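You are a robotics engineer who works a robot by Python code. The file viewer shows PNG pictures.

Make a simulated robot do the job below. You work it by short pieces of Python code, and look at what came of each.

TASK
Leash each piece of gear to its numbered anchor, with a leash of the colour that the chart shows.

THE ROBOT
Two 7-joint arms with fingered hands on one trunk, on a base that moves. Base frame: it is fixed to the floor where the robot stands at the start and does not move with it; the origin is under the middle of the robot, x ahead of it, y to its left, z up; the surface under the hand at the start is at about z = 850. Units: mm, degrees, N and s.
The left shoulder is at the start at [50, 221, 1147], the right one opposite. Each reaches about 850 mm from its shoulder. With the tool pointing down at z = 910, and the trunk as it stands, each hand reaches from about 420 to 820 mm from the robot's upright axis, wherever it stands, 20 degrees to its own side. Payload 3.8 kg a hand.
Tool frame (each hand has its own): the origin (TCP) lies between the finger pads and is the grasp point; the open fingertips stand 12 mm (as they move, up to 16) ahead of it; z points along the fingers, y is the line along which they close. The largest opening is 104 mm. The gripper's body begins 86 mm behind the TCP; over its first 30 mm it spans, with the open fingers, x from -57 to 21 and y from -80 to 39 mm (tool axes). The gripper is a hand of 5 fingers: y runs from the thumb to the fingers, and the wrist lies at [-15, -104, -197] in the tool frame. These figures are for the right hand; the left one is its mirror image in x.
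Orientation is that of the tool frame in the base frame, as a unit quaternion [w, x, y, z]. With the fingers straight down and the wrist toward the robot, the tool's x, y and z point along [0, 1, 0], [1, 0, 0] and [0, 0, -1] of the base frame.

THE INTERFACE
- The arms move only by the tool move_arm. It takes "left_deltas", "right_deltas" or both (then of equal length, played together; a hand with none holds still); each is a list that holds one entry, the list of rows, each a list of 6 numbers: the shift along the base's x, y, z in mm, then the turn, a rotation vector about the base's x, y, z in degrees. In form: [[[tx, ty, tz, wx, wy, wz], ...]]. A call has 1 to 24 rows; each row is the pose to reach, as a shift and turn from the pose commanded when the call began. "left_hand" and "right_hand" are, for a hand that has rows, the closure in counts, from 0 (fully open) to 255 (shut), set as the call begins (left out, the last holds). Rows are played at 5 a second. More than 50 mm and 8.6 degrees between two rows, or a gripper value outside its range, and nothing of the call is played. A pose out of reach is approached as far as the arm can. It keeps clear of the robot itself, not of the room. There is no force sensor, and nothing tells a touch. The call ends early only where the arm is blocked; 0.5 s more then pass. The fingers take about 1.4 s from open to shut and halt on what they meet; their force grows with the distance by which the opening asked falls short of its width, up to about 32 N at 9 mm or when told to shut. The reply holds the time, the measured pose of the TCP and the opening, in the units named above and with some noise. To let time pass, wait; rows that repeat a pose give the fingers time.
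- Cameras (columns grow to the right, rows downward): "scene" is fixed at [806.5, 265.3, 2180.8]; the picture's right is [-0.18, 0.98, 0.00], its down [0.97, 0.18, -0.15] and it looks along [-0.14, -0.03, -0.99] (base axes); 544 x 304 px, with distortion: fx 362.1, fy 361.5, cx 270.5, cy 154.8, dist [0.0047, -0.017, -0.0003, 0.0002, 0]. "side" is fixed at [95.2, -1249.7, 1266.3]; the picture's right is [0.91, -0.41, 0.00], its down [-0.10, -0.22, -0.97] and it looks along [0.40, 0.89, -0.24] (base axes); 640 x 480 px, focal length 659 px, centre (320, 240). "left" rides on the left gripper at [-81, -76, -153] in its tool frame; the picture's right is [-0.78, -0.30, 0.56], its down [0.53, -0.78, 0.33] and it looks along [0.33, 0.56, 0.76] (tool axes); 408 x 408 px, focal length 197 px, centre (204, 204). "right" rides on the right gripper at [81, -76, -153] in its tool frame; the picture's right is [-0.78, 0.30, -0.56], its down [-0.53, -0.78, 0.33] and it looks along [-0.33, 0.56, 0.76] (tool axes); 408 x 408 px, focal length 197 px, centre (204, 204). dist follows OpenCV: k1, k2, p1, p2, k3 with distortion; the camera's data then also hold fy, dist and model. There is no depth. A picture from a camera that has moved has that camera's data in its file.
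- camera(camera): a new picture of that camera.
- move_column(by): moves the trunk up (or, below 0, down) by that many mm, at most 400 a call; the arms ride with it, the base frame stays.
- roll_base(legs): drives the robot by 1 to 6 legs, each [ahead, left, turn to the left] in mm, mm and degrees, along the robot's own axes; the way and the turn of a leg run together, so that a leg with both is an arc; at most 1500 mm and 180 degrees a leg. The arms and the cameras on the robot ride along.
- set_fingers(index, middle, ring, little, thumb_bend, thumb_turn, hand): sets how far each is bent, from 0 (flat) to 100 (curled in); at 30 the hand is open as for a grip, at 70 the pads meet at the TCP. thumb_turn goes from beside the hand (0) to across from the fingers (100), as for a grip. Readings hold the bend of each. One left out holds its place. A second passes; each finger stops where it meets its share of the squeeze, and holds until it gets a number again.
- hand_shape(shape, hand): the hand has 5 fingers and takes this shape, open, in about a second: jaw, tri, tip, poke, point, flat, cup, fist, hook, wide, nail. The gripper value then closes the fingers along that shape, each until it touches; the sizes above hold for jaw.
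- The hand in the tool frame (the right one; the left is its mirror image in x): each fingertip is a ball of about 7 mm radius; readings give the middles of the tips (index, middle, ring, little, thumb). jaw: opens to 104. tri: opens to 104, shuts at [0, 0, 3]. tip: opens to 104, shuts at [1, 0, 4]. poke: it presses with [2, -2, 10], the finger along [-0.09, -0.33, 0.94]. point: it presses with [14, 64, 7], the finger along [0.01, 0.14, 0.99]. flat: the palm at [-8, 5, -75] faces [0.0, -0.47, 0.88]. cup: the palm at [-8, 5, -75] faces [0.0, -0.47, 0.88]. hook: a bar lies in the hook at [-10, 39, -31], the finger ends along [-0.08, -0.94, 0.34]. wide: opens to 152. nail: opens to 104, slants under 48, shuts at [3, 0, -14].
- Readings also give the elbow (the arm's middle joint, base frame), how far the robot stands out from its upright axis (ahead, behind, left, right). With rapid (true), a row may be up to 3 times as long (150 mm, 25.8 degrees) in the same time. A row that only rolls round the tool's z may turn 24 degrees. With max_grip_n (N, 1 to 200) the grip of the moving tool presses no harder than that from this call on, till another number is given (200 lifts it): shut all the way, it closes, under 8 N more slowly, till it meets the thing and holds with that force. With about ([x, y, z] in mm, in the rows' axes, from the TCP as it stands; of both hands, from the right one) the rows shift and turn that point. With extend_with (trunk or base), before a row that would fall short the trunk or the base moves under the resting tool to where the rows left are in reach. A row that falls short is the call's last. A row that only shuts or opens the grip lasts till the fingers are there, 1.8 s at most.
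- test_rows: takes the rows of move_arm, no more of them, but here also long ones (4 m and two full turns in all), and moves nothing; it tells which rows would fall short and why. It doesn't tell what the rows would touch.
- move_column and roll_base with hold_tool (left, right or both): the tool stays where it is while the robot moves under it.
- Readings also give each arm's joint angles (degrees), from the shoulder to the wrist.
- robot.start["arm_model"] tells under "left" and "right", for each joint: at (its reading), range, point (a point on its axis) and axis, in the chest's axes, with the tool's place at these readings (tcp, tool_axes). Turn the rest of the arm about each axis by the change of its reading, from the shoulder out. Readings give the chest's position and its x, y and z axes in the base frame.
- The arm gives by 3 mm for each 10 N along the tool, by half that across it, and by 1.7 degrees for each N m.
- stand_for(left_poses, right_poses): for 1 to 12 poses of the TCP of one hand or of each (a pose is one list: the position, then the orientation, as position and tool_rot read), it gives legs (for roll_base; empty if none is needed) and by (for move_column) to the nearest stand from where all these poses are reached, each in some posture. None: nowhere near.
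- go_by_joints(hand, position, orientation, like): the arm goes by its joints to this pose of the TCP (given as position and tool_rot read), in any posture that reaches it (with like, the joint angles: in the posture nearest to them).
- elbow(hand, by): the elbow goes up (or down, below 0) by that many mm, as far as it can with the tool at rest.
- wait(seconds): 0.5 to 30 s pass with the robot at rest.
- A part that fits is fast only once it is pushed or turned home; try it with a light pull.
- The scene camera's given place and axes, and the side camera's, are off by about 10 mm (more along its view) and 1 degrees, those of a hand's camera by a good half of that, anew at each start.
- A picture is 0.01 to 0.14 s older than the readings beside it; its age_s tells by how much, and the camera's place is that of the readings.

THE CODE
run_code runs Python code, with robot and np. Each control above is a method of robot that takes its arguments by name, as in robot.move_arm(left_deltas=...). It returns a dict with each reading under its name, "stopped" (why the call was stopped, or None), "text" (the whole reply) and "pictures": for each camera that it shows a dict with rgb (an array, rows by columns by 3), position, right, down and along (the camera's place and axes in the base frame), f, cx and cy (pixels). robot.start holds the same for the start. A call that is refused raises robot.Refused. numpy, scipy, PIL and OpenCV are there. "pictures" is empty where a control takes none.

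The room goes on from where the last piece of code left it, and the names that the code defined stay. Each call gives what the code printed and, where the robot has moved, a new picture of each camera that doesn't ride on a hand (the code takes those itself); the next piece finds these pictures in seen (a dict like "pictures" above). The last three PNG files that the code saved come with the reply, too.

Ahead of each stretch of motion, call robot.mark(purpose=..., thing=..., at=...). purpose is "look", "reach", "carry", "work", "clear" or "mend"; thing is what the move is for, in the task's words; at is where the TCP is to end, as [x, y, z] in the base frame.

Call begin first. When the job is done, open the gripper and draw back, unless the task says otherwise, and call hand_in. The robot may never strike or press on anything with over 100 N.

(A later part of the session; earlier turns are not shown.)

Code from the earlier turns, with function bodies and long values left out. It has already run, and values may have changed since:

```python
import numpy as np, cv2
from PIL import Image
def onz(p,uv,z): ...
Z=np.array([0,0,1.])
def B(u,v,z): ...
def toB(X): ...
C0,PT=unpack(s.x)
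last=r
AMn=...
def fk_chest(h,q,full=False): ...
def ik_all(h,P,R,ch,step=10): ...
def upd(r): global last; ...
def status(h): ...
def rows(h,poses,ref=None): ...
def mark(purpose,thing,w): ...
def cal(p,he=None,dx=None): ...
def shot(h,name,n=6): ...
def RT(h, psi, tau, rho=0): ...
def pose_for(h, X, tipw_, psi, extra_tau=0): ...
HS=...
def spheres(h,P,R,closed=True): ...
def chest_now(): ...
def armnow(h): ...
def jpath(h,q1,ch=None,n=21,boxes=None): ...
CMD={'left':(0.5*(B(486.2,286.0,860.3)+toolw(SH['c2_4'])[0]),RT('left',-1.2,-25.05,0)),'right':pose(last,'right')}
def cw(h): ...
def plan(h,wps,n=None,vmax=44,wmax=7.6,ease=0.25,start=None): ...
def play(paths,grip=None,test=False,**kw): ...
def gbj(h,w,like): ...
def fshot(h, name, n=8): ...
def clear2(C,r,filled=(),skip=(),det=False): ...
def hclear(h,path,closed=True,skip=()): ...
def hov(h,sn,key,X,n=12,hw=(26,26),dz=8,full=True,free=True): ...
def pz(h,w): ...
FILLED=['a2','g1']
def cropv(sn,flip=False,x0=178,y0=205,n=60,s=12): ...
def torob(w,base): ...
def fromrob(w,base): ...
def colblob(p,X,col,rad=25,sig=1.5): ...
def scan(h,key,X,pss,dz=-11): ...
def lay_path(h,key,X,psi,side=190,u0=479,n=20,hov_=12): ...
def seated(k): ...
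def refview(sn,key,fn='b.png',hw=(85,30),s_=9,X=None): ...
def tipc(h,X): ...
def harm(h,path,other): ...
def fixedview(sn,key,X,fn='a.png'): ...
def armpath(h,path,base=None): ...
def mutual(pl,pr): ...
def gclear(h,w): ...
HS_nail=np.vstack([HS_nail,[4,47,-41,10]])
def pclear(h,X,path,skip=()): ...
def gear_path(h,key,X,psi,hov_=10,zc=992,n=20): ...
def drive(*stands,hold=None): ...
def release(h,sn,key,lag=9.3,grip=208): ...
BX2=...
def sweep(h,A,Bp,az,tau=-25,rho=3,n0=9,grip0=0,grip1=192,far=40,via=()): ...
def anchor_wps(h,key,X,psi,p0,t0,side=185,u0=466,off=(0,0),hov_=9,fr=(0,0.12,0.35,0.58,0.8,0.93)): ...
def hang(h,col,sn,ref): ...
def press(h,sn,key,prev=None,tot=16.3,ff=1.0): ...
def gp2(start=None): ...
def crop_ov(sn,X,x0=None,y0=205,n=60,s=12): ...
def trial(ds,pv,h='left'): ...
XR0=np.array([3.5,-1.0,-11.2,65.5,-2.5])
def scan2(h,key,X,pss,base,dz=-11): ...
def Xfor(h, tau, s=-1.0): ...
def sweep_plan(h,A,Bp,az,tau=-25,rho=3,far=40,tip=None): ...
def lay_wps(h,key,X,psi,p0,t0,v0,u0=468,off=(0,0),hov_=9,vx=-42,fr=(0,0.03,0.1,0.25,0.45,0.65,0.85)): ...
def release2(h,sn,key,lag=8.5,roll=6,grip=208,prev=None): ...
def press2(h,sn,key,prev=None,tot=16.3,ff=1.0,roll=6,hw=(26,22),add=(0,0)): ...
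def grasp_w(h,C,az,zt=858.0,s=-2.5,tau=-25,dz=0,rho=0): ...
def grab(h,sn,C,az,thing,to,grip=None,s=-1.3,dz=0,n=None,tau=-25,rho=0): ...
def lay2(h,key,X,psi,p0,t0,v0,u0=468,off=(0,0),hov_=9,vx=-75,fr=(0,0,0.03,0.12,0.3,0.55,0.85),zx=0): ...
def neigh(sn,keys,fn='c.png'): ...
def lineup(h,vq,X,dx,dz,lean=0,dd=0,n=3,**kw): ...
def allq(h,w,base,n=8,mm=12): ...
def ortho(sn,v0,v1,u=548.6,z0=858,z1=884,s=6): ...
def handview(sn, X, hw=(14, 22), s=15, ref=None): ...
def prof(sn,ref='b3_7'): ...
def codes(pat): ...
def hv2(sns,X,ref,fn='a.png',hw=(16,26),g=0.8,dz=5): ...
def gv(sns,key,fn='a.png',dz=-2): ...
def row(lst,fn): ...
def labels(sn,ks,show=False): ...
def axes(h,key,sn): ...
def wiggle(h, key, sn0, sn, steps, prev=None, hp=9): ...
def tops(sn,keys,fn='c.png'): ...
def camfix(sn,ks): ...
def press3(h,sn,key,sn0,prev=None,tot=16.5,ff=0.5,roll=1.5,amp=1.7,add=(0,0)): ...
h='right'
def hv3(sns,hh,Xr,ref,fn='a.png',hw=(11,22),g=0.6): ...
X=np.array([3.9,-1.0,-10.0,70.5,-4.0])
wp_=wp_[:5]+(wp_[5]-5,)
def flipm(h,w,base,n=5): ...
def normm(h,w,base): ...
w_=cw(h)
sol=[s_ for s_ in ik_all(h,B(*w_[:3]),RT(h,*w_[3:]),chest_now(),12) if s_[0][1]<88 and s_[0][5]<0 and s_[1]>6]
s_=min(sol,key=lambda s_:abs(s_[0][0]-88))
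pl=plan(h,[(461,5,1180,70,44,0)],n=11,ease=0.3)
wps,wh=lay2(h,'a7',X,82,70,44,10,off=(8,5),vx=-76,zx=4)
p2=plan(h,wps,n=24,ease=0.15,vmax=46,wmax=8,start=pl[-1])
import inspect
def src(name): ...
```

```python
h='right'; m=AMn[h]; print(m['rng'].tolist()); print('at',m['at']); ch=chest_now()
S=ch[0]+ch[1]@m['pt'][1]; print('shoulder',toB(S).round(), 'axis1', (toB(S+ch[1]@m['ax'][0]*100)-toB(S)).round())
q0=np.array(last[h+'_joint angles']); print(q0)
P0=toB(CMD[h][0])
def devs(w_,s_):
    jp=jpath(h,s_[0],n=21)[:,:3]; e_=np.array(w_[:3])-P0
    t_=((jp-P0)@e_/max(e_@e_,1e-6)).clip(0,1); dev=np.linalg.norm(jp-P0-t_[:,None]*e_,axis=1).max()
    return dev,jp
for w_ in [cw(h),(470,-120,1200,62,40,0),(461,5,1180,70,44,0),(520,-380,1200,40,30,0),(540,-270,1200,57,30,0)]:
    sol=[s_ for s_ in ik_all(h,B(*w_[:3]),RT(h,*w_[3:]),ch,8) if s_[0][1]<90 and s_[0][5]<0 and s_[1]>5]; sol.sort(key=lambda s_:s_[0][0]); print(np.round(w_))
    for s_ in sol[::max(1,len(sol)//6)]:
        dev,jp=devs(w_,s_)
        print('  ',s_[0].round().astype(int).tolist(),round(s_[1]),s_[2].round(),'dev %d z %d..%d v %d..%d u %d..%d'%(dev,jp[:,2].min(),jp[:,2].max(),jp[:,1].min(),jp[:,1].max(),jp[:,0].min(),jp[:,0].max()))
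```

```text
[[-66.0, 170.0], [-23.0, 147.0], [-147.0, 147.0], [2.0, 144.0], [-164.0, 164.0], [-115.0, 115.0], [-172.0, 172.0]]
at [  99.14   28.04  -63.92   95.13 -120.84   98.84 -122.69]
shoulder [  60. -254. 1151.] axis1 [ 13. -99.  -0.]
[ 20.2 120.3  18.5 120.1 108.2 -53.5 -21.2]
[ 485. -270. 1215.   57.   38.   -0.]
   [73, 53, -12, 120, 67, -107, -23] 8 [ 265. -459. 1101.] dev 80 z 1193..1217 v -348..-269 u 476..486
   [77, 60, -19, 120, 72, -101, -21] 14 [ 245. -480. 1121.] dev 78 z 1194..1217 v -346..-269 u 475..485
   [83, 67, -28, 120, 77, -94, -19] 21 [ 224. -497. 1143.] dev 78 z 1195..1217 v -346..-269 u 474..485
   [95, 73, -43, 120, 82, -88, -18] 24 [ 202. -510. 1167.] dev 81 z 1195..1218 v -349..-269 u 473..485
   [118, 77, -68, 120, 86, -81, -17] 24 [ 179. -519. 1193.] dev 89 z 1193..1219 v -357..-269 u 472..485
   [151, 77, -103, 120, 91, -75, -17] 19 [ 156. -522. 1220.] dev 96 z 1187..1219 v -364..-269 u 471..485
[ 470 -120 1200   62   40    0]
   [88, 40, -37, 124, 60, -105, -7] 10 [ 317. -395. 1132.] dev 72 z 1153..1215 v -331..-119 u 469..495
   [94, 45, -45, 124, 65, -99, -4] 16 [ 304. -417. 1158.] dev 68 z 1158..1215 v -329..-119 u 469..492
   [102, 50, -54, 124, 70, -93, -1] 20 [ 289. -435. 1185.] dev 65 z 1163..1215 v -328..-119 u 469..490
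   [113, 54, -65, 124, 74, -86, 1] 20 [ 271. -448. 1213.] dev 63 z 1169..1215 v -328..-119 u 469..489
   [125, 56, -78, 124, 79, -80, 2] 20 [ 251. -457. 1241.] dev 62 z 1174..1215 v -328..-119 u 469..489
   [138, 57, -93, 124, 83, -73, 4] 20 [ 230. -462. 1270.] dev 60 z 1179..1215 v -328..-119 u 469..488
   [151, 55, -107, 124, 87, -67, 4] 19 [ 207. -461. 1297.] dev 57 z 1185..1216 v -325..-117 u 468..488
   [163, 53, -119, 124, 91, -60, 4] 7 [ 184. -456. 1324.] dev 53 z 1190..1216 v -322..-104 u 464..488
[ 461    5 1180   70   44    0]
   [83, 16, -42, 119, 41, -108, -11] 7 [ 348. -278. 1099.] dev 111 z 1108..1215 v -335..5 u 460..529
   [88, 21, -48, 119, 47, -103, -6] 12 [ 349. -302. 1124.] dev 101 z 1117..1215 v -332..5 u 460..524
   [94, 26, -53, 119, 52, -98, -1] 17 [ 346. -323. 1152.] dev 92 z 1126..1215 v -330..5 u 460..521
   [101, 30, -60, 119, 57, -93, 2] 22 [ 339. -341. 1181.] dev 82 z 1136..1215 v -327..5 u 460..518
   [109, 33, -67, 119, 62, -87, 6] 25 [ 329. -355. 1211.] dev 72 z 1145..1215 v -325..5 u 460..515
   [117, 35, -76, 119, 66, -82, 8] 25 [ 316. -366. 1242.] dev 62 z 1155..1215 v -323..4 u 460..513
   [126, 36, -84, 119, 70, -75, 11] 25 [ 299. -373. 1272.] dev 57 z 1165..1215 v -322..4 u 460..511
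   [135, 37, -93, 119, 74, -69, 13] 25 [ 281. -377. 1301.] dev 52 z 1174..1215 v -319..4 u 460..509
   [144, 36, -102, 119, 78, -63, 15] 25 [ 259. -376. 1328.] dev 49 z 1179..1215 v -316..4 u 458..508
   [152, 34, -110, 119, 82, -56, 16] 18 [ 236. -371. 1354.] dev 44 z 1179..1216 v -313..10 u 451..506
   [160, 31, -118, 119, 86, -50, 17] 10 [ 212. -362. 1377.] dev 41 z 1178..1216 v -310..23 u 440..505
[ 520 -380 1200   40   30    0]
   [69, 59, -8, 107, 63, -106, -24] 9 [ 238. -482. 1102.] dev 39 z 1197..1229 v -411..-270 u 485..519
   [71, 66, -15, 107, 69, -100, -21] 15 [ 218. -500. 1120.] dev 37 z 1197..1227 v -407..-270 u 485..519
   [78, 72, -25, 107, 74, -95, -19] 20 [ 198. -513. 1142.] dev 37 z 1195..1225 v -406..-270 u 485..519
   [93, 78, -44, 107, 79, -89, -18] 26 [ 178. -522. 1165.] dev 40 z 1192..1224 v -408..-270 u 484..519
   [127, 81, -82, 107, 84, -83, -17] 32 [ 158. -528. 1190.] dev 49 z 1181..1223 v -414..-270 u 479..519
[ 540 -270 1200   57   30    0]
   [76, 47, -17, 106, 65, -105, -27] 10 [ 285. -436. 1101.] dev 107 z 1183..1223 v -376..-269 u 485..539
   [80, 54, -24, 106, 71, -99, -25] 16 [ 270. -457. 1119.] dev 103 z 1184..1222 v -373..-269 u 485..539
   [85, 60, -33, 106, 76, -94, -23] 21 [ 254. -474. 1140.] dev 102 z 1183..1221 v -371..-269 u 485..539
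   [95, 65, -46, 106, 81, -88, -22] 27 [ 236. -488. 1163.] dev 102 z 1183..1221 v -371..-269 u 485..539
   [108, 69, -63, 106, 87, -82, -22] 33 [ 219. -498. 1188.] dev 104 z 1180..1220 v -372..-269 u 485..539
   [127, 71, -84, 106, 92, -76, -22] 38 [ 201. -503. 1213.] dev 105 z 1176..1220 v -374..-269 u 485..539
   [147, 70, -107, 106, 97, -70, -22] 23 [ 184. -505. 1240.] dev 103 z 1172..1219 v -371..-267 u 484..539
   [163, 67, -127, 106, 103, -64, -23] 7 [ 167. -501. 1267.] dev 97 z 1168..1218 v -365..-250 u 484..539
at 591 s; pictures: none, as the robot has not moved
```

```python
print(last.get('text','')[:600])
for w_ in [(461,5,1195,70,44,0),(461,5,1195,76,44,0),(461,30,1195,74,44,0),(461,50,1195,78,44,0),(461,20,1180,80,40,0),(461,20,1170,82,44,0),(461,5,1150,76,40,0)]:
    sol=ik_all(h,B(*w_[:3]),RT(h,*w_[3:]),ch,4)
    fl=[s_ for s_ in sol if s_[0][1]>90]; no=[s_ for s_ in sol if s_[0][1]<90 and s_[0][5]<0]; ot=[s_ for s_ in sol if s_[0][1]<90 and s_[0][5]>0]
    f=lambda L:(lambda s_:(round(s_[1]),s_[0].round().astype(int).tolist()))(max(L,key=lambda s_:s_[1])) if L else None
    print(w_,'flip',f(fl),'norm',f(no),'other',f(ot))
```

```text
time: 590.8
left_position: [360.0, 420.9, 1060.1]
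left_tool_rot: [0.001, 0.705, 0.709, -0.001]
left_grip_width: 18.3
left_shape: nail
left_bend: [72.0, 93.0, 95.0, 96.0, 50.0, 100.0]
left_fingertips: [[-2.2, 16.8, -12.6], [8.5, -4.2, -46.9], [25.4, -7.3, -55.8], [36.7, -7.7, -62.3], [-2.2, -16.9, -15.1]]
left_joint angles: [107.9, 87.3, -82.0, 113.9, 89.9, -70.0, 13.2]
left_elbow: [-56.6, 476.7, 1163.1]
right_position: [518.1, -201.1, 1216.0]
right_tool_rot: [0.316, 0.206, 0.923, -0.071]
right_grip_width: 4.5
right_shape: nail
right_bend: [75.0, 97.0, 99.0, 100.0, 50.0, 100.0]
right_fingertips
(461, 5, 1195, 70, 44, 0) flip (3, [-44, 144, 88, 117, 76, -70, 11]) norm (27, [140, 36, -96, 117, 79, -67, 12]) other (6, [161, 31, -117, 117, -91, 51, -166])
(461, 5, 1195, 76, 44, 0) flip (6, [-49, 141, 92, 118, 77, -68, 4]) norm (26, [140, 39, -97, 118, 81, -61, 5]) other (8, [82, 14, -37, 118, -136, 107, 162])
(461, 30, 1195, 74, 44, 0) flip (0, [-45, 147, 88, 115, 77, -67, 9]) norm (29, [140, 33, -96, 115, 79, -64, 10]) other (7, [84, 11, -41, 115, -140, 107, 165])
(461, 50, 1195, 78, 44, 0) flip None norm (32, [135, 31, -92, 112, 78, -63, 6]) other (9, [82, 7, -39, 112, -141, 106, 161])
(461, 20, 1180, 80, 40, 0) flip (5, [-50, 142, 91, 116, 81, -63, 1]) norm (28, [101, 31, -59, 116, 66, -85, -6]) other (10, [81, 15, -38, 116, -132, 104, 162])
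(461, 20, 1170, 82, 44, 0) flip (7, [-51, 140, 90, 120, 76, -61, 1]) norm (24, [99, 33, -59, 120, 62, -83, -7]) other (13, [78, 16, -38, 120, -135, 101, 159])
(461, 5, 1150, 76, 40, 0) flip (8, [-52, 139, 89, 121, 75, -64, 7]) norm (23, [97, 34, -60, 121, 61, -86, -1]) other (9, [74, 14, -36, 121, -139, 106, 162])
at 591 s; pictures: none, as the robot has not moved
```

```python
w_=(461,42,1192,77,44,0)
sol=ik_all(h,B(*w_[:3]),RT(h,*w_[3:]),ch,3)
print('flip',[round(s_[1]) for s_ in sol if s_[0][1]>90])
no=[s_ for s_ in sol if s_[0][1]<90 and s_[0][5]<0]; s_=min(no,key=lambda s_:abs(s_[0][0]-112)); print(s_[0].round(),round(s_[1]))
dev,jp=devs(w_,s_); print(round(dev)); print(jp[::2].round().astype(int))
mark('carry','yellow leash, first plug to anchor 7',w_)
try:
    gbj(h,w_,s_[0])
except robot.Refused as e: print('refused',e)
status(h)
```

```text
flip []
[112.  29. -69. 114.  65. -81.   1.] 30
70
[[ 485 -270 1215]
 [ 489 -309 1210]
 [ 495 -325 1196]
 [ 505 -318 1179]
 [ 516 -290 1165]
 [ 525 -244 1159]
 [ 527 -187 1161]
 [ 521 -125 1168]
 [ 507  -63 1178]
 [ 485   -6 1186]
 [ 461   42 1192]]
refused it found no way there; nothing moved
right t 590.8 pos [ 485.5 -270.4 1216. ] psi,tau,roll [56.9 37.8  0.1] w 4.5 tips [4.6, 7.4, -13.3] [3.4, -13.4, -15.3] el [  85. -498. 1307.] q [ 20. 120.  18. 120. 108. -54. -21.]
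at 591 s; pictures: scene, side
```

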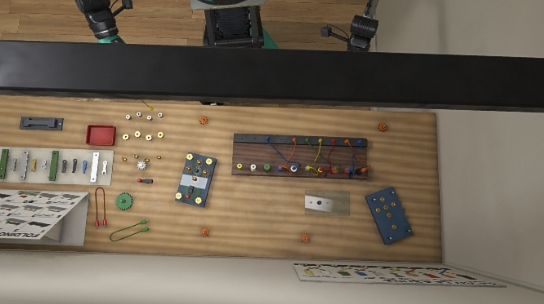

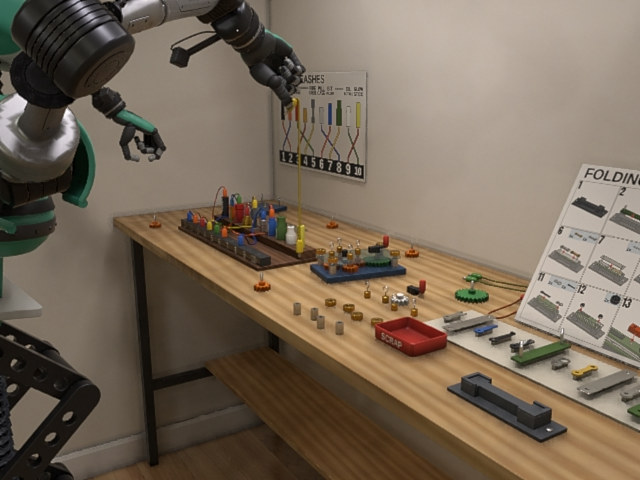

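```python
def tr(ws,h='right'):
    r=robot.test_rows(**{h+'_deltas':[rows(h,[(B(*w[:3]),RT(h,*w[3:])) for w in ws],CMD[h])]}); return r
for ws in ([(461,42,1192,77,44,0)],[(461,5,1180,70,44,0),wp_],[(461,90,1192,77,44,0)]):
    r=tr(ws); print(r['text'][:900]); print({k:v for k,v in r.items() if k not in('text','pictures')}); print('---')
```

```text
every row is in reach
right fingertips at the last pose, as now bent (base frame): [[440.0, 114.0, 1199.0], [419.0, 105.0, 1236.0], [426.0, 101.0, 1253.0], [430.0, 100.0, 1266.0], [437.0, 93.0, 1201.0]]
{'stopped': None, 'every row is in reach': '', 'right fingertips at the last pose, as now bent (base frame)': [[440.0, 114.0, 1199.0], [419.0, 105.0, 1236.0], [426.0, 101.0, 1253.0], [430.0, 100.0, 1266.0], [437.0, 93.0, 1201.0]]}
---
right hand would fall short: row 2 (row 2: joint 2 at its end (1 is at the shoulder); short by 307.0 mm and 25.0 degrees; another posture of the arm reaches the last pose; with extend_with the robot looks for a place from which the rows are in reach)
right fingertips at the last pose, as now bent (base frame): [[529.0, 271.0, 889.0], [494.0, 256.0, 912.0], [493.0, 250.0, 930.0], [492.0, 247.0, 943.0], [527.0, 250.0, 887.0]]
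{'stopped': None, 'right hand would fall short': 'row 2 (row 2: joint 2 at its end (1 is at the shoulder); short by 307.0 mm and 25.0 degrees; another posture of the arm reaches the last pose; with extend_with the robot looks for a place from which the rows are in reach)', 'right fingertips at the last pose, as now bent (base frame)': [[529.0, 271.0, 889.0], [494.0, 256.0, 912.0], [493.0, 250.0, 930.0], [492.0, 247.0, 943.0], [527.0, 250.0, 887.0]]}
---
right hand would fall short: row 1 (row 1: joint 2 at its end (1 is at the shoulder); short by 60.0 mm and 4.0 degrees; another posture of the arm reaches the last pose; with extend_with the robot looks for a place from which the rows are in reach)
right fingertips at the last pose, as now bent (base frame): [[433.0, 162.0, 1199.0], [412.0, 152.0, 1236.0], [419.0, 149.0, 1253.0], [424.0, 147.0, 1266.0], [431.0, 141.0, 1201.0]]
{'stopped': None, 'right hand would fall short': 'row 1 (row 1: joint 2 at its end (1 is at the shoulder); short by 60.0 mm and 4.0 degrees; another posture of the arm reaches the last pose; with extend_with the robot looks for a place from which the rows are in reach)', 'right fingertips at the last pose, as now bent (base frame)': [[433.0, 162.0, 1199.0], [412.0, 152.0, 1236.0], [419.0, 149.0, 1253.0], [424.0, 147.0, 1266.0], [431.0, 141.0, 1201.0]]}
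---
at 591 s; pictures: scene, side
```

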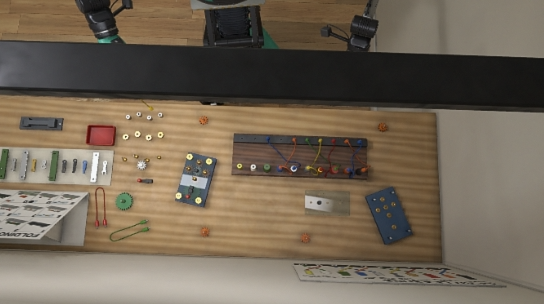

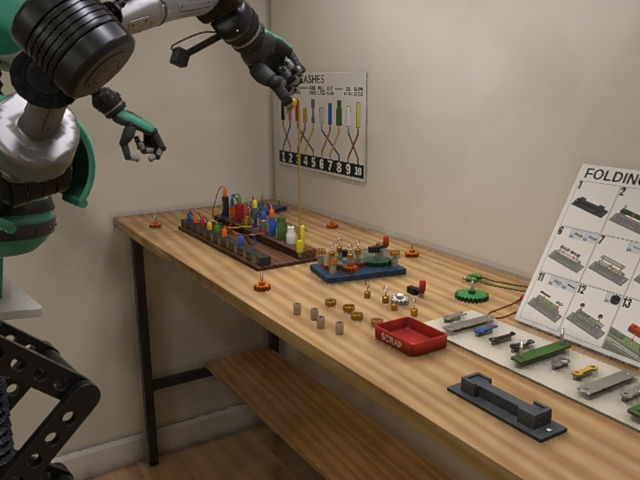

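```python
def jinfo(q1,w_):
    out=[]; R0=CMD[h][1]; g0=R0.T@np.array([0,0,-260.])
    for t in np.linspace(0,1,11):
        P,R,pts,_=fk_chest(h,q0+(q1-q0)*t,True); P=ch[0]+ch[1]@P; R=ch[1]@R; pts=ch[0]+pts@ch[1].T
        g=R@g0; out.append(np.r_[toB(P),np.degrees(np.arccos(-g[2]/260)),toB(P+g),toB(pts[5]),toB(pts[3])])
    return np.array(out)
np.set_printoptions(linewidth=200,suppress=True)
print(jinfo(np.array([112,29,-69,114,65,-81,1.]),w_).round().astype(int))
print(jinfo(np.array([88,70,-34,120,80,-91,-18.]),w_).round().astype(int))
for w_ in [(461,42,1192,77,44,0),(461,60,1230,77,44,0),(480,60,1250,77,35,0)]:
    sol=ik_all(h,B(*w_[:3]),RT(h,*w_[3:]),ch,6)
    print(w_,'flip',[round(s_[1]) for s_ in sol if s_[0][1]>90],'other dev',[round(devs(w_,s_)[0]) for s_ in sol if s_[0][5]>0])
```

```text
code345:5: RuntimeWarning: invalid value encountered in arccos
  g=R@g0; out.append(np.r_[toB(P),np.degrees(np.arccos(-g[2]/260)),toB(P+g),toB(pts[5]),toB(pts[3])])
code345:8: RuntimeWarning: invalid value encountered in cast
  print(jinfo(np.array([112,29,-69,114,65,-81,1.]),w_).round().astype(int))
[[                 485                 -270                 1215 -9223372036854775808                  485                 -270                  955                  337                 -299
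                  1380                   86                 -500                 1308]
 [                 489                 -309                 1211                    7                  491                 -276                  953                  337                 -345
                  1371                   82                 -524                 1264]
 [                 495                 -325                 1197                   14                  497                 -262                  944                  343                 -373
                  1353                   91                 -538                 1219]
 [                 505                 -318                 1180                   20                  502                 -230                  935                  355                 -382
                  1334                  113                 -541                 1178]
 [                 516                 -289                 1167                   24                  505                 -186                  929                  372                 -370
                  1319                  146                 -534                 1146]
 [                 525                 -244                 1162                   25                  504                 -134                  927                  389                 -338
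                  1312                  185                 -518                 1126]
 [                 528                 -186                 1164                   25                  499                  -82                  928                  399                 -290
                  1315                  227                 -493                 1121]
 [                 521                 -124                 1172                   21                  491                  -34                  930                  398                 -230
                  1325                  267                 -461                 1130]
 [                 506                  -61                 1182                   15                  484                    3                  931                  382                 -163
                  1338                  300                 -423                 1153]
 [                 484                   -4                 1191                    7                  482                   29                  933                  352                  -96
                  1347                  322                 -381                 1186]
 [                 459                   45                 1197                    7                  489                   41                  938                  311                  -31
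                  1346                  331                 -337                 1227]]
code345:9: RuntimeWarning: invalid value encountered in cast
  print(jinfo(np.array([88,70,-34,120,80,-91,-18.]),w_).round().astype(int))
[[                 485                 -270                 1215 -9223372036854775808                  485                 -270                  955                  337                 -299
                  1380                   86                 -500                 1308]
 [                 481                 -301                 1218                    2                  483                 -293                  958                  330                 -326
                  1381                   78                 -515                 1284]
 [                 477                 -325                 1217                    4                  480                 -307                  957                  325                 -349
                  1379                   76                 -526                 1258]
 [                 475                 -340                 1212                    5                  477                 -315                  953                  323                 -365
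                  1374                   79                 -535                 1232]
 [                 474                 -347                 1206                    7                  474                 -316                  948                  323                 -375
                  1369                   88                 -540                 1208]
 [                 475                 -347                 1201                    8                  473                 -312                  944                  325                 -378
                  1364                  102                 -542                 1187]
 [                 477                 -341                 1198                    8                  473                 -304                  940                  329                 -374
                  1362                  120                 -540                 1170]
 [                 480                 -329                 1197                    8                  474                 -295                  939                  333                 -364
                  1362                  141                 -536                 1158]
 [                 483                 -312                 1199                    6                  476                 -285                  941                  337                 -348
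                  1365                  164                 -528                 1151]
 [                 485                 -293                 1205                    4                  479                 -275                  946                  339                 -326
                  1371                  188                 -518                 1150]
 [                 485                 -271                 1215                    0                  483                 -268                  955                  337                 -300
                  1380                  212                 -505                 1155]]
(461, 42, 1192, 77, 44, 0) flip [] other dev [187, 186, 186, 186, 185, 184, 273, 270, 267, 264, 260]
(461, 60, 1230, 77, 44, 0) flip [] other dev [206, 206, 206, 206, 206, 206, 205]
(480, 60, 1250, 77, 35, 0) flip [] other dev [230, 231, 232, 233, 234, 236, 238, 239, 201, 207, 212, 215, 218]
at 591 s; pictures: none, as the robot has not moved
```

```python
done=False
for w_ in [(465,62,1232,77,44,0),(480,60,1250,77,35,0),(470,60,1215,66,28,0)]:
    sol=ik_all(h,B(*w_[:3]),RT(h,*w_[3:]),ch,4)
    fl=[round(s_[1]) for s_ in sol if s_[0][1]>90]; od=[round(devs(w_,s_)[0]) for s_ in sol if s_[0][5]>0]
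    no=[s_ for s_ in sol if s_[0][1]<90 and s_[0][5]<0]; print(w_,fl,min(od) if od else None)
    if fl or (od and min(od)<202): continue
    for q1 in(125,100,148):
        s_=min(no,key=lambda s_:abs(s_[0][0]-q1)); dev,jp=devs(w_,s_); print('  ',s_[0].round(),round(s_[1]),round(dev),jp[:,2].min().round())
        if jp[:,2].min()<1165: continue
        try:
            mark('carry','yellow leash, first plug to anchor 7',w_); gbj(h,w_,s_[0]); done=True; break
        except robot.Refused as e: print('   refused',e)
    if done: break
status(h)
```

```text
(465, 62, 1232, 77, 44, 0) [] 207
   [126.  26. -79. 105.  75. -75.   1.] 39 60 1191.0
   refused it found no way there; nothing moved
   [101.  15. -52. 105.  55. -96.  -9.] 19 90 1157.0
   [ 149.   26. -102.  105.   90.  -57.    4.] 21 50 1210.0
   refused it found no way there; nothing moved
(480, 60, 1250, 77, 35, 0) [] 201
(470, 60, 1215, 66, 28, 0) [] 221
   [126.  23. -80.  96.  84. -78.  10.] 37 64 1184.0
   refused it found no way there; nothing moved
   [ 100.   11.  -49.   96.   58. -102.    2.] 13 98 1148.0
   [ 147.   23. -103.   96.  102.  -61.    9.] 23 52 1202.0
   refused it found no way there; nothing moved
right t 590.8 pos [ 485.5 -270.4 1216. ] psi,tau,roll [56.9 37.8  0.1] w 4.5 tips [4.6, 7.4, -13.3] [3.4, -13.4, -15.3] el [  85. -498. 1307.] q [ 20. 120.  18. 120. 108. -54. -21.]
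at 591 s; pictures: scene, side
```

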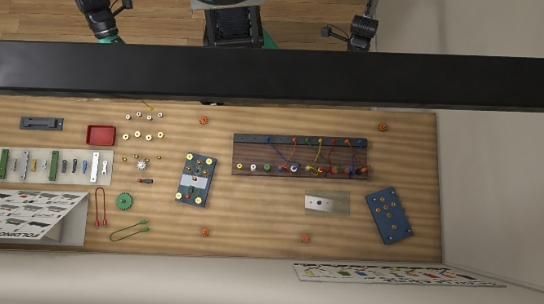

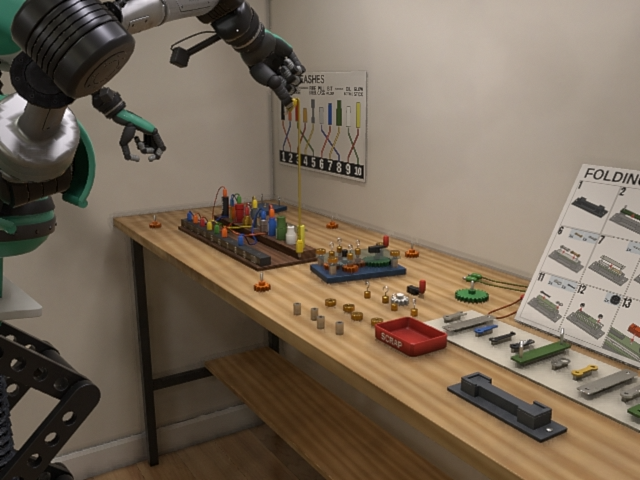

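```python
for w_ in [(445,-350,1172,57,38,0),(442,-360,1170,57,38,0),(440,-370,1170,57,38,0),(455,-380,1170,57,38,0)]:
    sol=ik_all(h,B(*w_[:3]),RT(h,*w_[3:]),ch,1)
    fl=[s_ for s_ in sol if s_[0][1]>90 and s_[0][5]<0]; s_=min(fl,key=lambda s_:s_[0][1]); print(w_,s_[0].round(1),s_[2].round(),round(s_[1]))
    pl=plan(h,[w_],n=6,ease=0.4)
    play({h:pl+plan(h,[(461,90,1192,77,44,0)],n=14,ease=0.3,start=pl[-1])},test=True)
```

```text
(445, -350, 1172, 57, 38, 0) [139.6  98.  -91.2 128.3  91.9 -77.4 -29.6] [  90. -546. 1143.] 16
21 rows: every row is in reach
(442, -360, 1170, 57, 38, 0) [138.6  99.7 -90.1 128.2  92.5 -77.6 -31.6] [  82. -546. 1137.] 16
21 rows: every row is in reach
(440, -370, 1170, 57, 38, 0) [137.7 101.1 -88.8 127.6  93.3 -77.8 -33.5] [  77. -546. 1134.] 16
21 rows: every row is in reach
(455, -380, 1170, 57, 38, 0) [136.3  99.8 -89.1 124.2  93.  -76.4 -35.7] [  81. -546. 1138.] 20
22 rows: every row is in reach
at 591 s; pictures: scene, side
```

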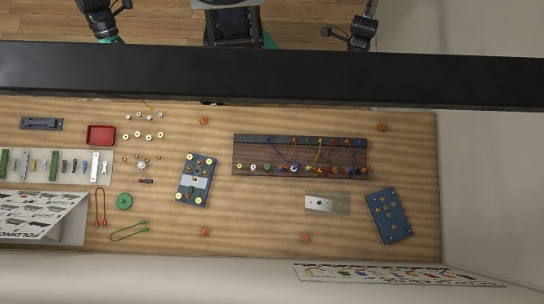

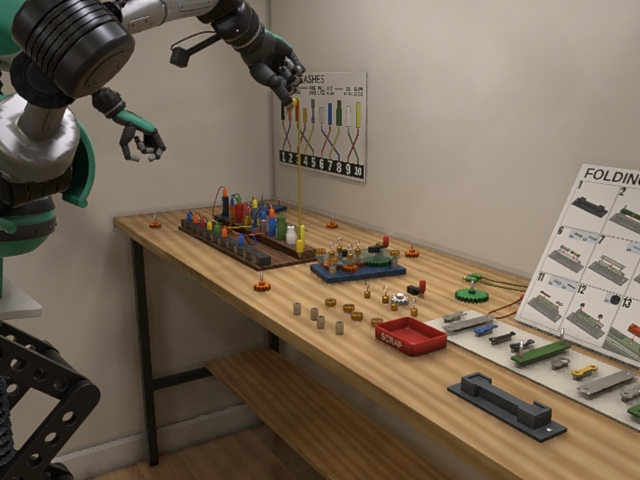

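```python
w_=(445,-350,1172,57,38,0)
mark('mend','right arm posture, with the yellow leash',w_)
play({h:plan(h,[w_],n=6,ease=0.4)}); status(h)
for n_ in(12,16):
    play({h:plan(h,[(461,90,1192,77,44,0)],n=n_,ease=0.3)},test=True)
```

```text
right t 592.7 pos [ 447.3 -350.7 1171.8] psi,tau,roll [56.9 37.8  0.1] w 3.8 tips [4.6, 7.4, -13.3] [3.4, -13.4, -15.3] el [  26. -535. 1232.] q [ 63. 113. -25. 128. 106. -57. -33.]
15 rows: every row is in reach
16 rows: every row is in reach
at 593 s; pictures: scene, side
```

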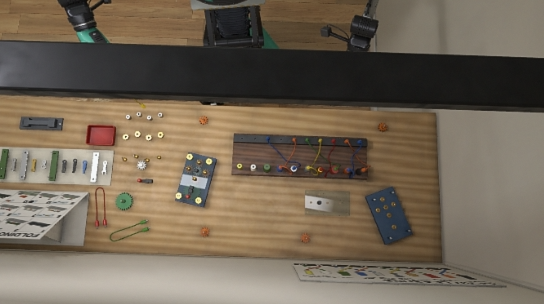

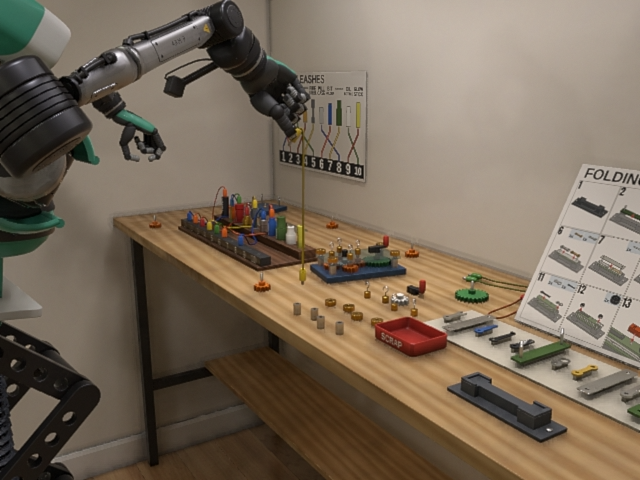

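```python
fshot(h,'y3_4',12)
Image.fromarray(hv3(['b3_7','y3_2','y3_3','y3_4'],'right',XR0,'b3_7')).save('a.png')
print([last['right_grip_width']], [round(robot.camera(camera='right')['right_grip_width'],1) if 0 else None])
```

```text
y3_4 read-cmd [ 1.8 -0.1  0.1]
[3.8] [None]
at 596 s; pictures: a.png
```

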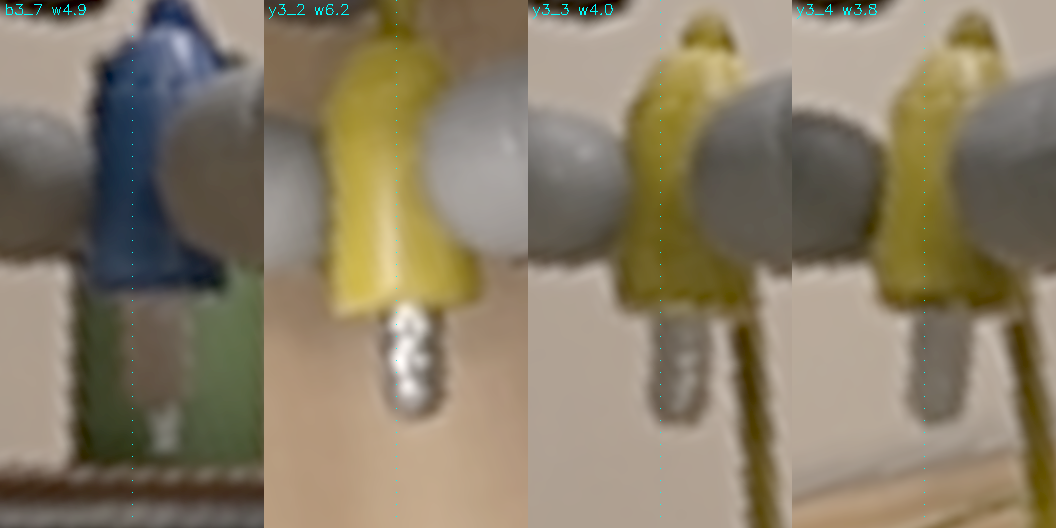

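```python
r=upd(robot.elbow(hand='right',by=-75)); print(r.get('stopped')); status(h)
wl=(461,5,1180,70,44,0)
pl=plan(h,[wl],n=13,ease=0.35)
ok=play({h:pl+plan(h,[(461,90,1192,77,44,0)],n=4,start=pl[-1])},test=True)
q_=last['right_joint angles']
if ok and q_[0]>85:
    mark('carry','yellow leash, first plug to anchor 7',wl)
    play({h:pl}); status(h)
```

```text
None
right t 598.0 pos [ 446.8 -350.6 1172.1] psi,tau,roll [57.  37.8 -0.1] w 5.1 tips [4.6, 7.4, -13.3] [3.4, -13.4, -15.3] el [  74. -547. 1163.] q [107.  99. -60. 128.  95. -73. -30.]
17 rows: every row is in reach
right t 601.3 pos [ 460.6    6.1 1181. ] psi,tau,roll [70.1 44.3 -0.1] w 3.9 tips [4.6, 7.4, -13.3] [3.4, -13.4, -15.3] el [ 321. -362. 1233.] q [115.  34. -73. 119.  65. -83.   8.]
at 601 s; pictures: scene, side
```

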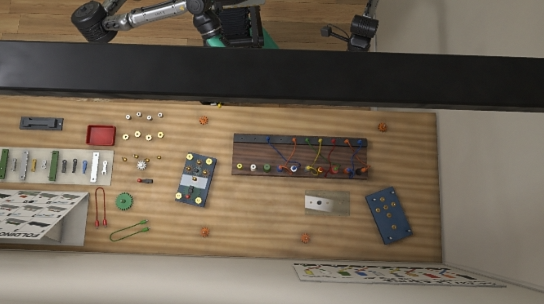

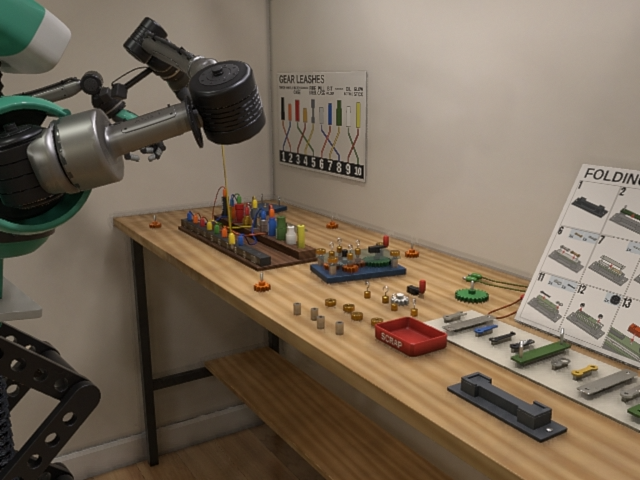

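```python
G=CMD[h][0]-Z*238
for i in range(4):
    p=shot(h,'tmp',1); q=cal(p); uv=colblob(q,G,'y',40); print(np.round(uv,1),toB(onz(q,uv,G[2])-CMD[h][0]).round())
fshot(h,'y3_5',12)
Image.fromarray(hv3(['b3_7','y3_3','y3_4','y3_5'],'right',XR0,'b3_7')).save('a.png')
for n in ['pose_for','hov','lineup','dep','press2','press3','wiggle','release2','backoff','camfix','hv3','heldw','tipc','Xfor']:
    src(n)
```

```text
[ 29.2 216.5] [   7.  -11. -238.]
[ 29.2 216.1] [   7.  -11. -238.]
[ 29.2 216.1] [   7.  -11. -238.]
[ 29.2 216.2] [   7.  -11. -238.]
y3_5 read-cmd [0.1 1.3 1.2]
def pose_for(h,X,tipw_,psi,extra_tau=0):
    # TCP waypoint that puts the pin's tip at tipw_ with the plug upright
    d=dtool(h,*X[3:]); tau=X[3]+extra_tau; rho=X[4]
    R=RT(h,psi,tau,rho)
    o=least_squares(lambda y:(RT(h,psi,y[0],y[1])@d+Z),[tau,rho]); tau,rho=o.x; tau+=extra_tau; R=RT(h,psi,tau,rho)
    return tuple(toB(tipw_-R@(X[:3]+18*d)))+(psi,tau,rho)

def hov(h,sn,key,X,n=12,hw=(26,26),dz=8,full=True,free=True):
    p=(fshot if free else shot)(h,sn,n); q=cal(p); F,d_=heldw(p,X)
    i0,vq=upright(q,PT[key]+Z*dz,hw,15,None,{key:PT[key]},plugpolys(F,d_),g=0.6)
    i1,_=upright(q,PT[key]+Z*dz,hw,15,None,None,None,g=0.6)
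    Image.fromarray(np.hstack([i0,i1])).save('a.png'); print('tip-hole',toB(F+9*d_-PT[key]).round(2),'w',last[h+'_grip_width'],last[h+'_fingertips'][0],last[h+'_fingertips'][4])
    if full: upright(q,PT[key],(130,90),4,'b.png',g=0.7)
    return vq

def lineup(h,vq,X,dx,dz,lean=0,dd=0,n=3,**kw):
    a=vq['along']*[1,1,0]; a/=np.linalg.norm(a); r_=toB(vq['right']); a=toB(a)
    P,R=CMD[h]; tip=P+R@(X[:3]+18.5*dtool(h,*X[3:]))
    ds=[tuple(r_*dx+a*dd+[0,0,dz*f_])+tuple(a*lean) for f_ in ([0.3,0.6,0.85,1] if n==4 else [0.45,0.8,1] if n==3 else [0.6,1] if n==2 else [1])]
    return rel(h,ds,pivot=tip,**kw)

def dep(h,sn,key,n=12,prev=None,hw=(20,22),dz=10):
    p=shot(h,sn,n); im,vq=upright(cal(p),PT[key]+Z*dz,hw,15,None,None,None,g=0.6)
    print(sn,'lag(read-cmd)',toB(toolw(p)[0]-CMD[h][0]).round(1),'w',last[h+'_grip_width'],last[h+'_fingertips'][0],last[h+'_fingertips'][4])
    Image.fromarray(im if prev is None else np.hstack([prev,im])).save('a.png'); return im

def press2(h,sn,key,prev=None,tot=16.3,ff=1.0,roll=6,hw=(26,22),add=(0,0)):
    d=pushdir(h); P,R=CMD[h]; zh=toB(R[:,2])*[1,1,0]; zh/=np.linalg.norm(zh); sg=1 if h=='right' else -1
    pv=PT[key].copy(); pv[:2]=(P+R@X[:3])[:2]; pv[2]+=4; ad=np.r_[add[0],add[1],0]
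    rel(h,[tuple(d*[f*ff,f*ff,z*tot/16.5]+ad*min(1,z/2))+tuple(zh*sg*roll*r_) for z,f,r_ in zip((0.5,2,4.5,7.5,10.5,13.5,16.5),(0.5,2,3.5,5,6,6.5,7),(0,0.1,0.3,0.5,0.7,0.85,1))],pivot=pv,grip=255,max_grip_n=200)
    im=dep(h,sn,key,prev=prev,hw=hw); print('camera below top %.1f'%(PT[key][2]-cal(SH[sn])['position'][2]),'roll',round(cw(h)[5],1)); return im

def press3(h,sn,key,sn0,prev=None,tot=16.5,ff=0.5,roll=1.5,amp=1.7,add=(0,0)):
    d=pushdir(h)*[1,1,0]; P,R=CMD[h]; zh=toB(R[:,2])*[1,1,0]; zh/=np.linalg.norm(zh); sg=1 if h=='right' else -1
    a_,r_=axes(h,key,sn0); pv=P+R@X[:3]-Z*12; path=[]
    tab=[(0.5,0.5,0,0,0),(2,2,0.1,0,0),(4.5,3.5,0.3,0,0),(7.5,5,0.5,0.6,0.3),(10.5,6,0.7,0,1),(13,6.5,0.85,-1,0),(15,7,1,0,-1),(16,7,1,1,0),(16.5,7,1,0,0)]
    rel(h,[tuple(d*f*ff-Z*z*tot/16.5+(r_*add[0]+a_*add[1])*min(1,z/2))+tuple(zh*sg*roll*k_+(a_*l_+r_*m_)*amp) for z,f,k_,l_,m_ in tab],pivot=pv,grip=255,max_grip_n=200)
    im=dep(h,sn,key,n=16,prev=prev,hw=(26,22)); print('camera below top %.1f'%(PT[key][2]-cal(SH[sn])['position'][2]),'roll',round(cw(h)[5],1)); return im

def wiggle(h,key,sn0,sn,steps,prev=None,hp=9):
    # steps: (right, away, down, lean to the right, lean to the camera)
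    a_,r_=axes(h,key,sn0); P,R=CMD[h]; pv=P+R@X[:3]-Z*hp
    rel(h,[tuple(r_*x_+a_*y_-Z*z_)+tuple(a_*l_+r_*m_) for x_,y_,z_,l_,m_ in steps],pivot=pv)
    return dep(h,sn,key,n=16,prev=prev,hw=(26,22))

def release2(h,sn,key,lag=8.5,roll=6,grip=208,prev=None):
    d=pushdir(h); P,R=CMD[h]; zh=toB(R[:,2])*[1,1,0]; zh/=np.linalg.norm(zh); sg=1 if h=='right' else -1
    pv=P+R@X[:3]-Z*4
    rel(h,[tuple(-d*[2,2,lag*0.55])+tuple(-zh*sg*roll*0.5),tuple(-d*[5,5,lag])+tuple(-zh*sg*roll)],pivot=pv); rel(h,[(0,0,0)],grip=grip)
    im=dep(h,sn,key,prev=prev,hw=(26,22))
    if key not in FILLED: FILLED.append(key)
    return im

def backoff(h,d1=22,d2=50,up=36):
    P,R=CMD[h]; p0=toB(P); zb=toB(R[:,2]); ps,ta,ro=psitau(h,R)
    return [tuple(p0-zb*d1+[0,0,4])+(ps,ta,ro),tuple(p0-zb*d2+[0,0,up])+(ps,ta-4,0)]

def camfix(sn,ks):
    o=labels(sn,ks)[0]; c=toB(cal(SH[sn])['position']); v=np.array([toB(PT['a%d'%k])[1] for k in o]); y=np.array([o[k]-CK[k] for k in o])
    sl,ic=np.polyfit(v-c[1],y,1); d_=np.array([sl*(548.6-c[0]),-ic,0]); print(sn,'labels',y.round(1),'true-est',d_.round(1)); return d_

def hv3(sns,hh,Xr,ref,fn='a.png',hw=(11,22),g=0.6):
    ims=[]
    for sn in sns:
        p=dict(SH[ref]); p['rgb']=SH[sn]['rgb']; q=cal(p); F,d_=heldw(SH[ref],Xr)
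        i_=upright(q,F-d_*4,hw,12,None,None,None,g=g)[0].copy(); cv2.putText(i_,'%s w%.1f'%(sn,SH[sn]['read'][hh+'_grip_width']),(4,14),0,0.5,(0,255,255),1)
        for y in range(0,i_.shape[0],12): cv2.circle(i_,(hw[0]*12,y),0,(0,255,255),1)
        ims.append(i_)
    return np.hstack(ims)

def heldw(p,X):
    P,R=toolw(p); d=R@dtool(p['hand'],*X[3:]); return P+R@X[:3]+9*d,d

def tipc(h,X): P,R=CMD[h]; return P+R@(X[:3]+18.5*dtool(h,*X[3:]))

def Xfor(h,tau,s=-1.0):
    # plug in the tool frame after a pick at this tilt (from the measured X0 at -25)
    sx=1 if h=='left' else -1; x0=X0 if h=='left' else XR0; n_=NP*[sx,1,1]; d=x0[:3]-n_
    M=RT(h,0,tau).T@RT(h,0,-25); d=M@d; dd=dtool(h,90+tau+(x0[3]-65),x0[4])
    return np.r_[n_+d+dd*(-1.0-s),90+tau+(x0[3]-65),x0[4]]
at 605 s; pictures: a.png
```

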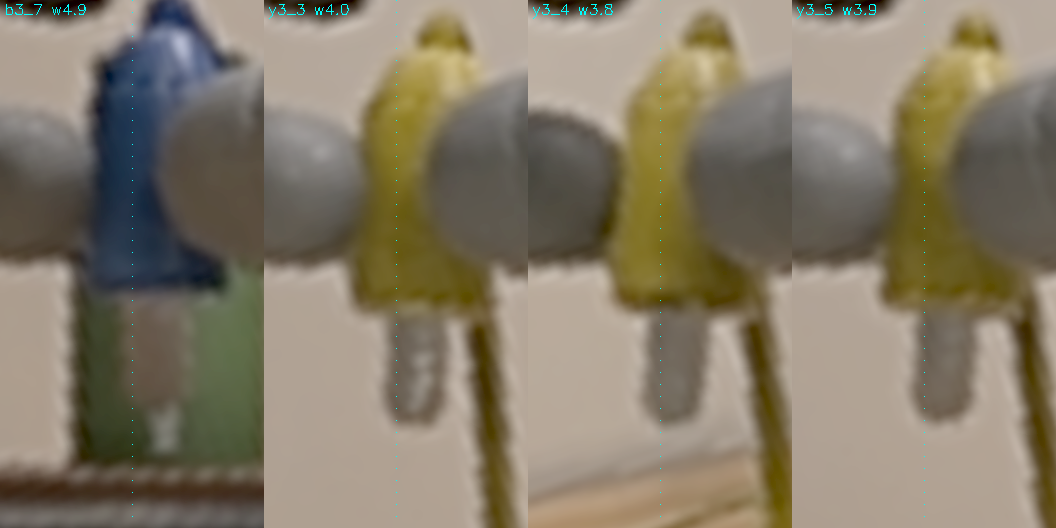

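```python
wps,wh=lay2(h,'a7',X,82,70,44,10,off=(7,-9),vx=-76,zx=4); p2=plan(h,wps,n=24,ease=0.15,vmax=46,wmax=8)
print(len(p2),np.round(wh,1)); print(hclear(h,p2),pclear(h,X,p2)); print(harm(h,p2,armnow('left')))
play({h:p2},test=True); play({h:p2[:-1]+[(B(*wp_[:3]),RT(h,*wp_[3:]))]},test=True)
for psi in (78,80,82,84,86,88):
    w1=pose_for(h,X,PT['a7']-Z*10,psi); print(psi,hclear(h,[(B(*w1[:3]),RT(h,*w1[3:]))]))
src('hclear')
```

```text
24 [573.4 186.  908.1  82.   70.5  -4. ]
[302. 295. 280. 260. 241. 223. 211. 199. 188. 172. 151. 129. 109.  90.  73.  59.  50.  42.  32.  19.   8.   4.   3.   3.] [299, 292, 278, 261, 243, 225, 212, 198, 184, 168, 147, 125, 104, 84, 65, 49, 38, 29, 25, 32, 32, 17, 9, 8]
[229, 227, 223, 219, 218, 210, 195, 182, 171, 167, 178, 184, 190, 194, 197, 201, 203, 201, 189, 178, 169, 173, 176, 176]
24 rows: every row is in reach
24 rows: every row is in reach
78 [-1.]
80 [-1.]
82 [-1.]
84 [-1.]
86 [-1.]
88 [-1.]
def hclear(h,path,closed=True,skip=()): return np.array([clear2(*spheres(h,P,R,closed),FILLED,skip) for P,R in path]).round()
at 605 s; pictures: scene, side
```

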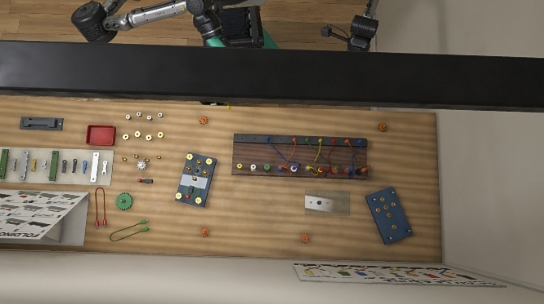

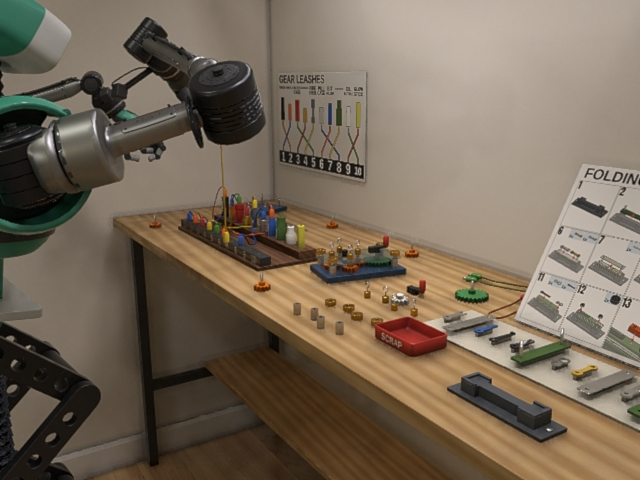

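```python
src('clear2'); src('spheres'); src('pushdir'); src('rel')
for dz in (9,-10):
  for psi in (76,79,82,85,88):
    w1=pose_for(h,X,PT['a7']+Z*dz,psi); P_,R_=B(*w1[:3]),RT(h,*w1[3:]); c,r=spheres(h,P_,R_,True)
    print(dz,psi,'none',round(clear2(c,r,[],()),1),'a6',round(clear2(c,r,['a6'],()),1),'a8',round(clear2(c,r,['a8'],()),1), 'worst',int(np.argmin([clear2(c[i:i+1],r[i:i+1],FILLED,()) for i in range(len(c))])))
```

```text
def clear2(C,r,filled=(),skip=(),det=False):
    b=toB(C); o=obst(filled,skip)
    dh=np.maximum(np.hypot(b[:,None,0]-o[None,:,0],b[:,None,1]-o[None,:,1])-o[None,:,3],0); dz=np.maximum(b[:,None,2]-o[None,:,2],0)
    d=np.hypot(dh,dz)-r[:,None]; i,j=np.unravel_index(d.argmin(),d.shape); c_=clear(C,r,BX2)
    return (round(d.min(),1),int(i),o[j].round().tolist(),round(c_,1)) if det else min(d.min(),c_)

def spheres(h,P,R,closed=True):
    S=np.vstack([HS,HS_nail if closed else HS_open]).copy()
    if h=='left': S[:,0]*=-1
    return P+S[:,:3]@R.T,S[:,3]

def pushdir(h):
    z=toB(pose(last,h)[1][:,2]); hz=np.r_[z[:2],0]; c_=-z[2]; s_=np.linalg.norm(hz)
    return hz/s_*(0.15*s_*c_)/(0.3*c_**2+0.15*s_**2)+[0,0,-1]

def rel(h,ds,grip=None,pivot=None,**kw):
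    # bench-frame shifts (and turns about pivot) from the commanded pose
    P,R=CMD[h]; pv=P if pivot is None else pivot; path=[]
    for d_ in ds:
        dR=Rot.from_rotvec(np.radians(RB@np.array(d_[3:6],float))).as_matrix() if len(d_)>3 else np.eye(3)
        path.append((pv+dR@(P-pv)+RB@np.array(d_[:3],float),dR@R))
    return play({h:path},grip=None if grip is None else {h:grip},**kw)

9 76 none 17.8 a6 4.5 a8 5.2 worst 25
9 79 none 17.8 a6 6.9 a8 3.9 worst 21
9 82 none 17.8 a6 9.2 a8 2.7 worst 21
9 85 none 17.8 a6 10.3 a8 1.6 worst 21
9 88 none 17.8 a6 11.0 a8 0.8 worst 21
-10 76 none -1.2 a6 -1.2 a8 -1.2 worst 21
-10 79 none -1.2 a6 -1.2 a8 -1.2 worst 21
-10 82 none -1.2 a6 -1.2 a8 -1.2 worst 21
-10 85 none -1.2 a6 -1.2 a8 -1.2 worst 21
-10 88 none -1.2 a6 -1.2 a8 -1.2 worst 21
at 605 s; pictures: none, as the robot has not moved
```

```python
S_=np.vstack([HS,HS_nail]); print(len(HS)); print(S_[18:].round(1)); print(np.round(BX2))
for dz in (9,0,-9.6):
  for psi in (76,80,84):
    w1=pose_for(h,X,PT['a7']+Z*dz,psi); P_,R_=B(*w1[:3]),RT(h,*w1[3:]); c,r=spheres(h,P_,R_,True)
    print(dz,psi,clear2(c,r,FILLED,(),True), toB(c[21]).round(), toB(c[25]).round())
print(last['right_fingertips'])
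```

```text
20
[[-27.   27.  -50.   10. ]
 [-42.   22.  -55.   10. ]
 [  2.  -13.  -15.    8. ]
 [  2.  -34.  -15.   10. ]
 [  3.  -42.  -35.   11. ]
 [  3.    9.  -13.5   7. ]
 [  3.   26.  -20.    8. ]
 [  4.   38.  -37.    9. ]
 [  4.   47.  -41.   10. ]]
[[  428.   990. -1150.   770.   780.   851.]
 [  615.   830.  -200.   -50.   850.   922.]
 [  470.   515.  -130.   -85.   850.   884.]
 [  470.   850.  -430.  -250.   850.   895.]
 [  515.   605.  -545.  -430.   850.   878.]
 [  770.   990.  -900.  -505.   850.  1110.]
 [  985.  1100. -1500.   800.     0.  2500.]
 [ -500.  1100.   768.   900.     0.  2500.]
 [  725.   935.   495.   675.   850.   895.]
 [  540.   700.     0.   512.   850.   860.]
 [  548.   577.     0.   512.   850.   881.]
 [  655.   695.     0.   512.   850.   880.]
 [  474.   514.   549.   589.   850.   866.]
 [  489.   499.   564.   574.   850.   886.]]
9 76 (np.float64(4.5), 25, [563.0, 235.0, 917.0, 3.0], np.float64(17.8)) [551. 155. 909.] [547. 230. 919.]
9 80 (np.float64(3.5), 21, [563.0, 138.0, 905.0, 6.0], np.float64(17.8)) [553. 155. 909.] [544. 229. 919.]
9 84 (np.float64(2.0), 21, [563.0, 138.0, 905.0, 6.0], np.float64(17.8)) [555. 154. 909.] [541. 227. 919.]
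0 76 (np.float64(2.7), 25, [563.0, 235.0, 905.0, 6.0], np.float64(8.8)) [551. 155. 900.] [547. 230. 910.]
0 80 (np.float64(2.8), 21, [563.0, 138.0, 905.0, 6.0], np.float64(8.8)) [553. 155. 900.] [544. 229. 910.]
0 84 (np.float64(1.2), 21, [563.0, 138.0, 905.0, 6.0], np.float64(8.8)) [555. 154. 900.] [541. 227. 910.]
-9.6 76 (np.float64(1.3), 25, [563.0, 235.0, 905.0, 6.0], np.float64(-0.8)) [551. 155. 890.] [547. 230. 901.]
-9.6 80 (np.float64(2.8), 21, [563.0, 138.0, 905.0, 6.0], np.float64(-0.8)) [553. 155. 890.] [544. 229. 901.]
-9.6 84 (np.float64(1.2), 21, [563.0, 138.0, 905.0, 6.0], np.float64(-0.8)) [555. 154. 890.] [541. 227. 901.]
[[4.6, 7.4, -13.3], [-8.8, -3.0, -54.3], [-25.2, -5.4, -60.8], [-37.9, -6.9, -65.8], [3.4, -13.4, -15.3]]
at 605 s; pictures: none, as the robot has not moved
```

```python
wps,wh=lay2(h,'a7',X,80,70,44,10,off=(7,-9),vx=-76,zx=4); p2=plan(h,wps,n=24,ease=0.15,vmax=46,wmax=8)
assert len(p2)<=24 and play({h:p2},test=True)
mark('carry','yellow leash, first plug to anchor 7',wh)
play({h:p2}); status(h)
vq=hov(h,'y3_6','a7',X,dz=14)
Image.fromarray(hv3(['b3_7','y3_3','y3_5','y3_6'],'right',XR0,'b3_7')).save('c.png')
```

```text
24 rows: every row is in reach
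right t 609.7 pos [572.2 185.9 907.1] psi,tau,roll [79.8 70.4 -3.9] w 4.5 tips [4.6, 7.4, -13.3] [3.4, -13.4, -15.3] el [ 342. -203. 1084.] q [  86.    3. -105.   82.   -5.  -58.   28.]
y3_6 read-cmd [-1.3  0.9 -1. ]
tip-hole [-0.44  0.25  8.73] w 4.5 [4.6, 7.4, -13.3] [3.4, -13.4, -15.3]
at 610 s; pictures: scene, side, a.png, b.png, c.png
```

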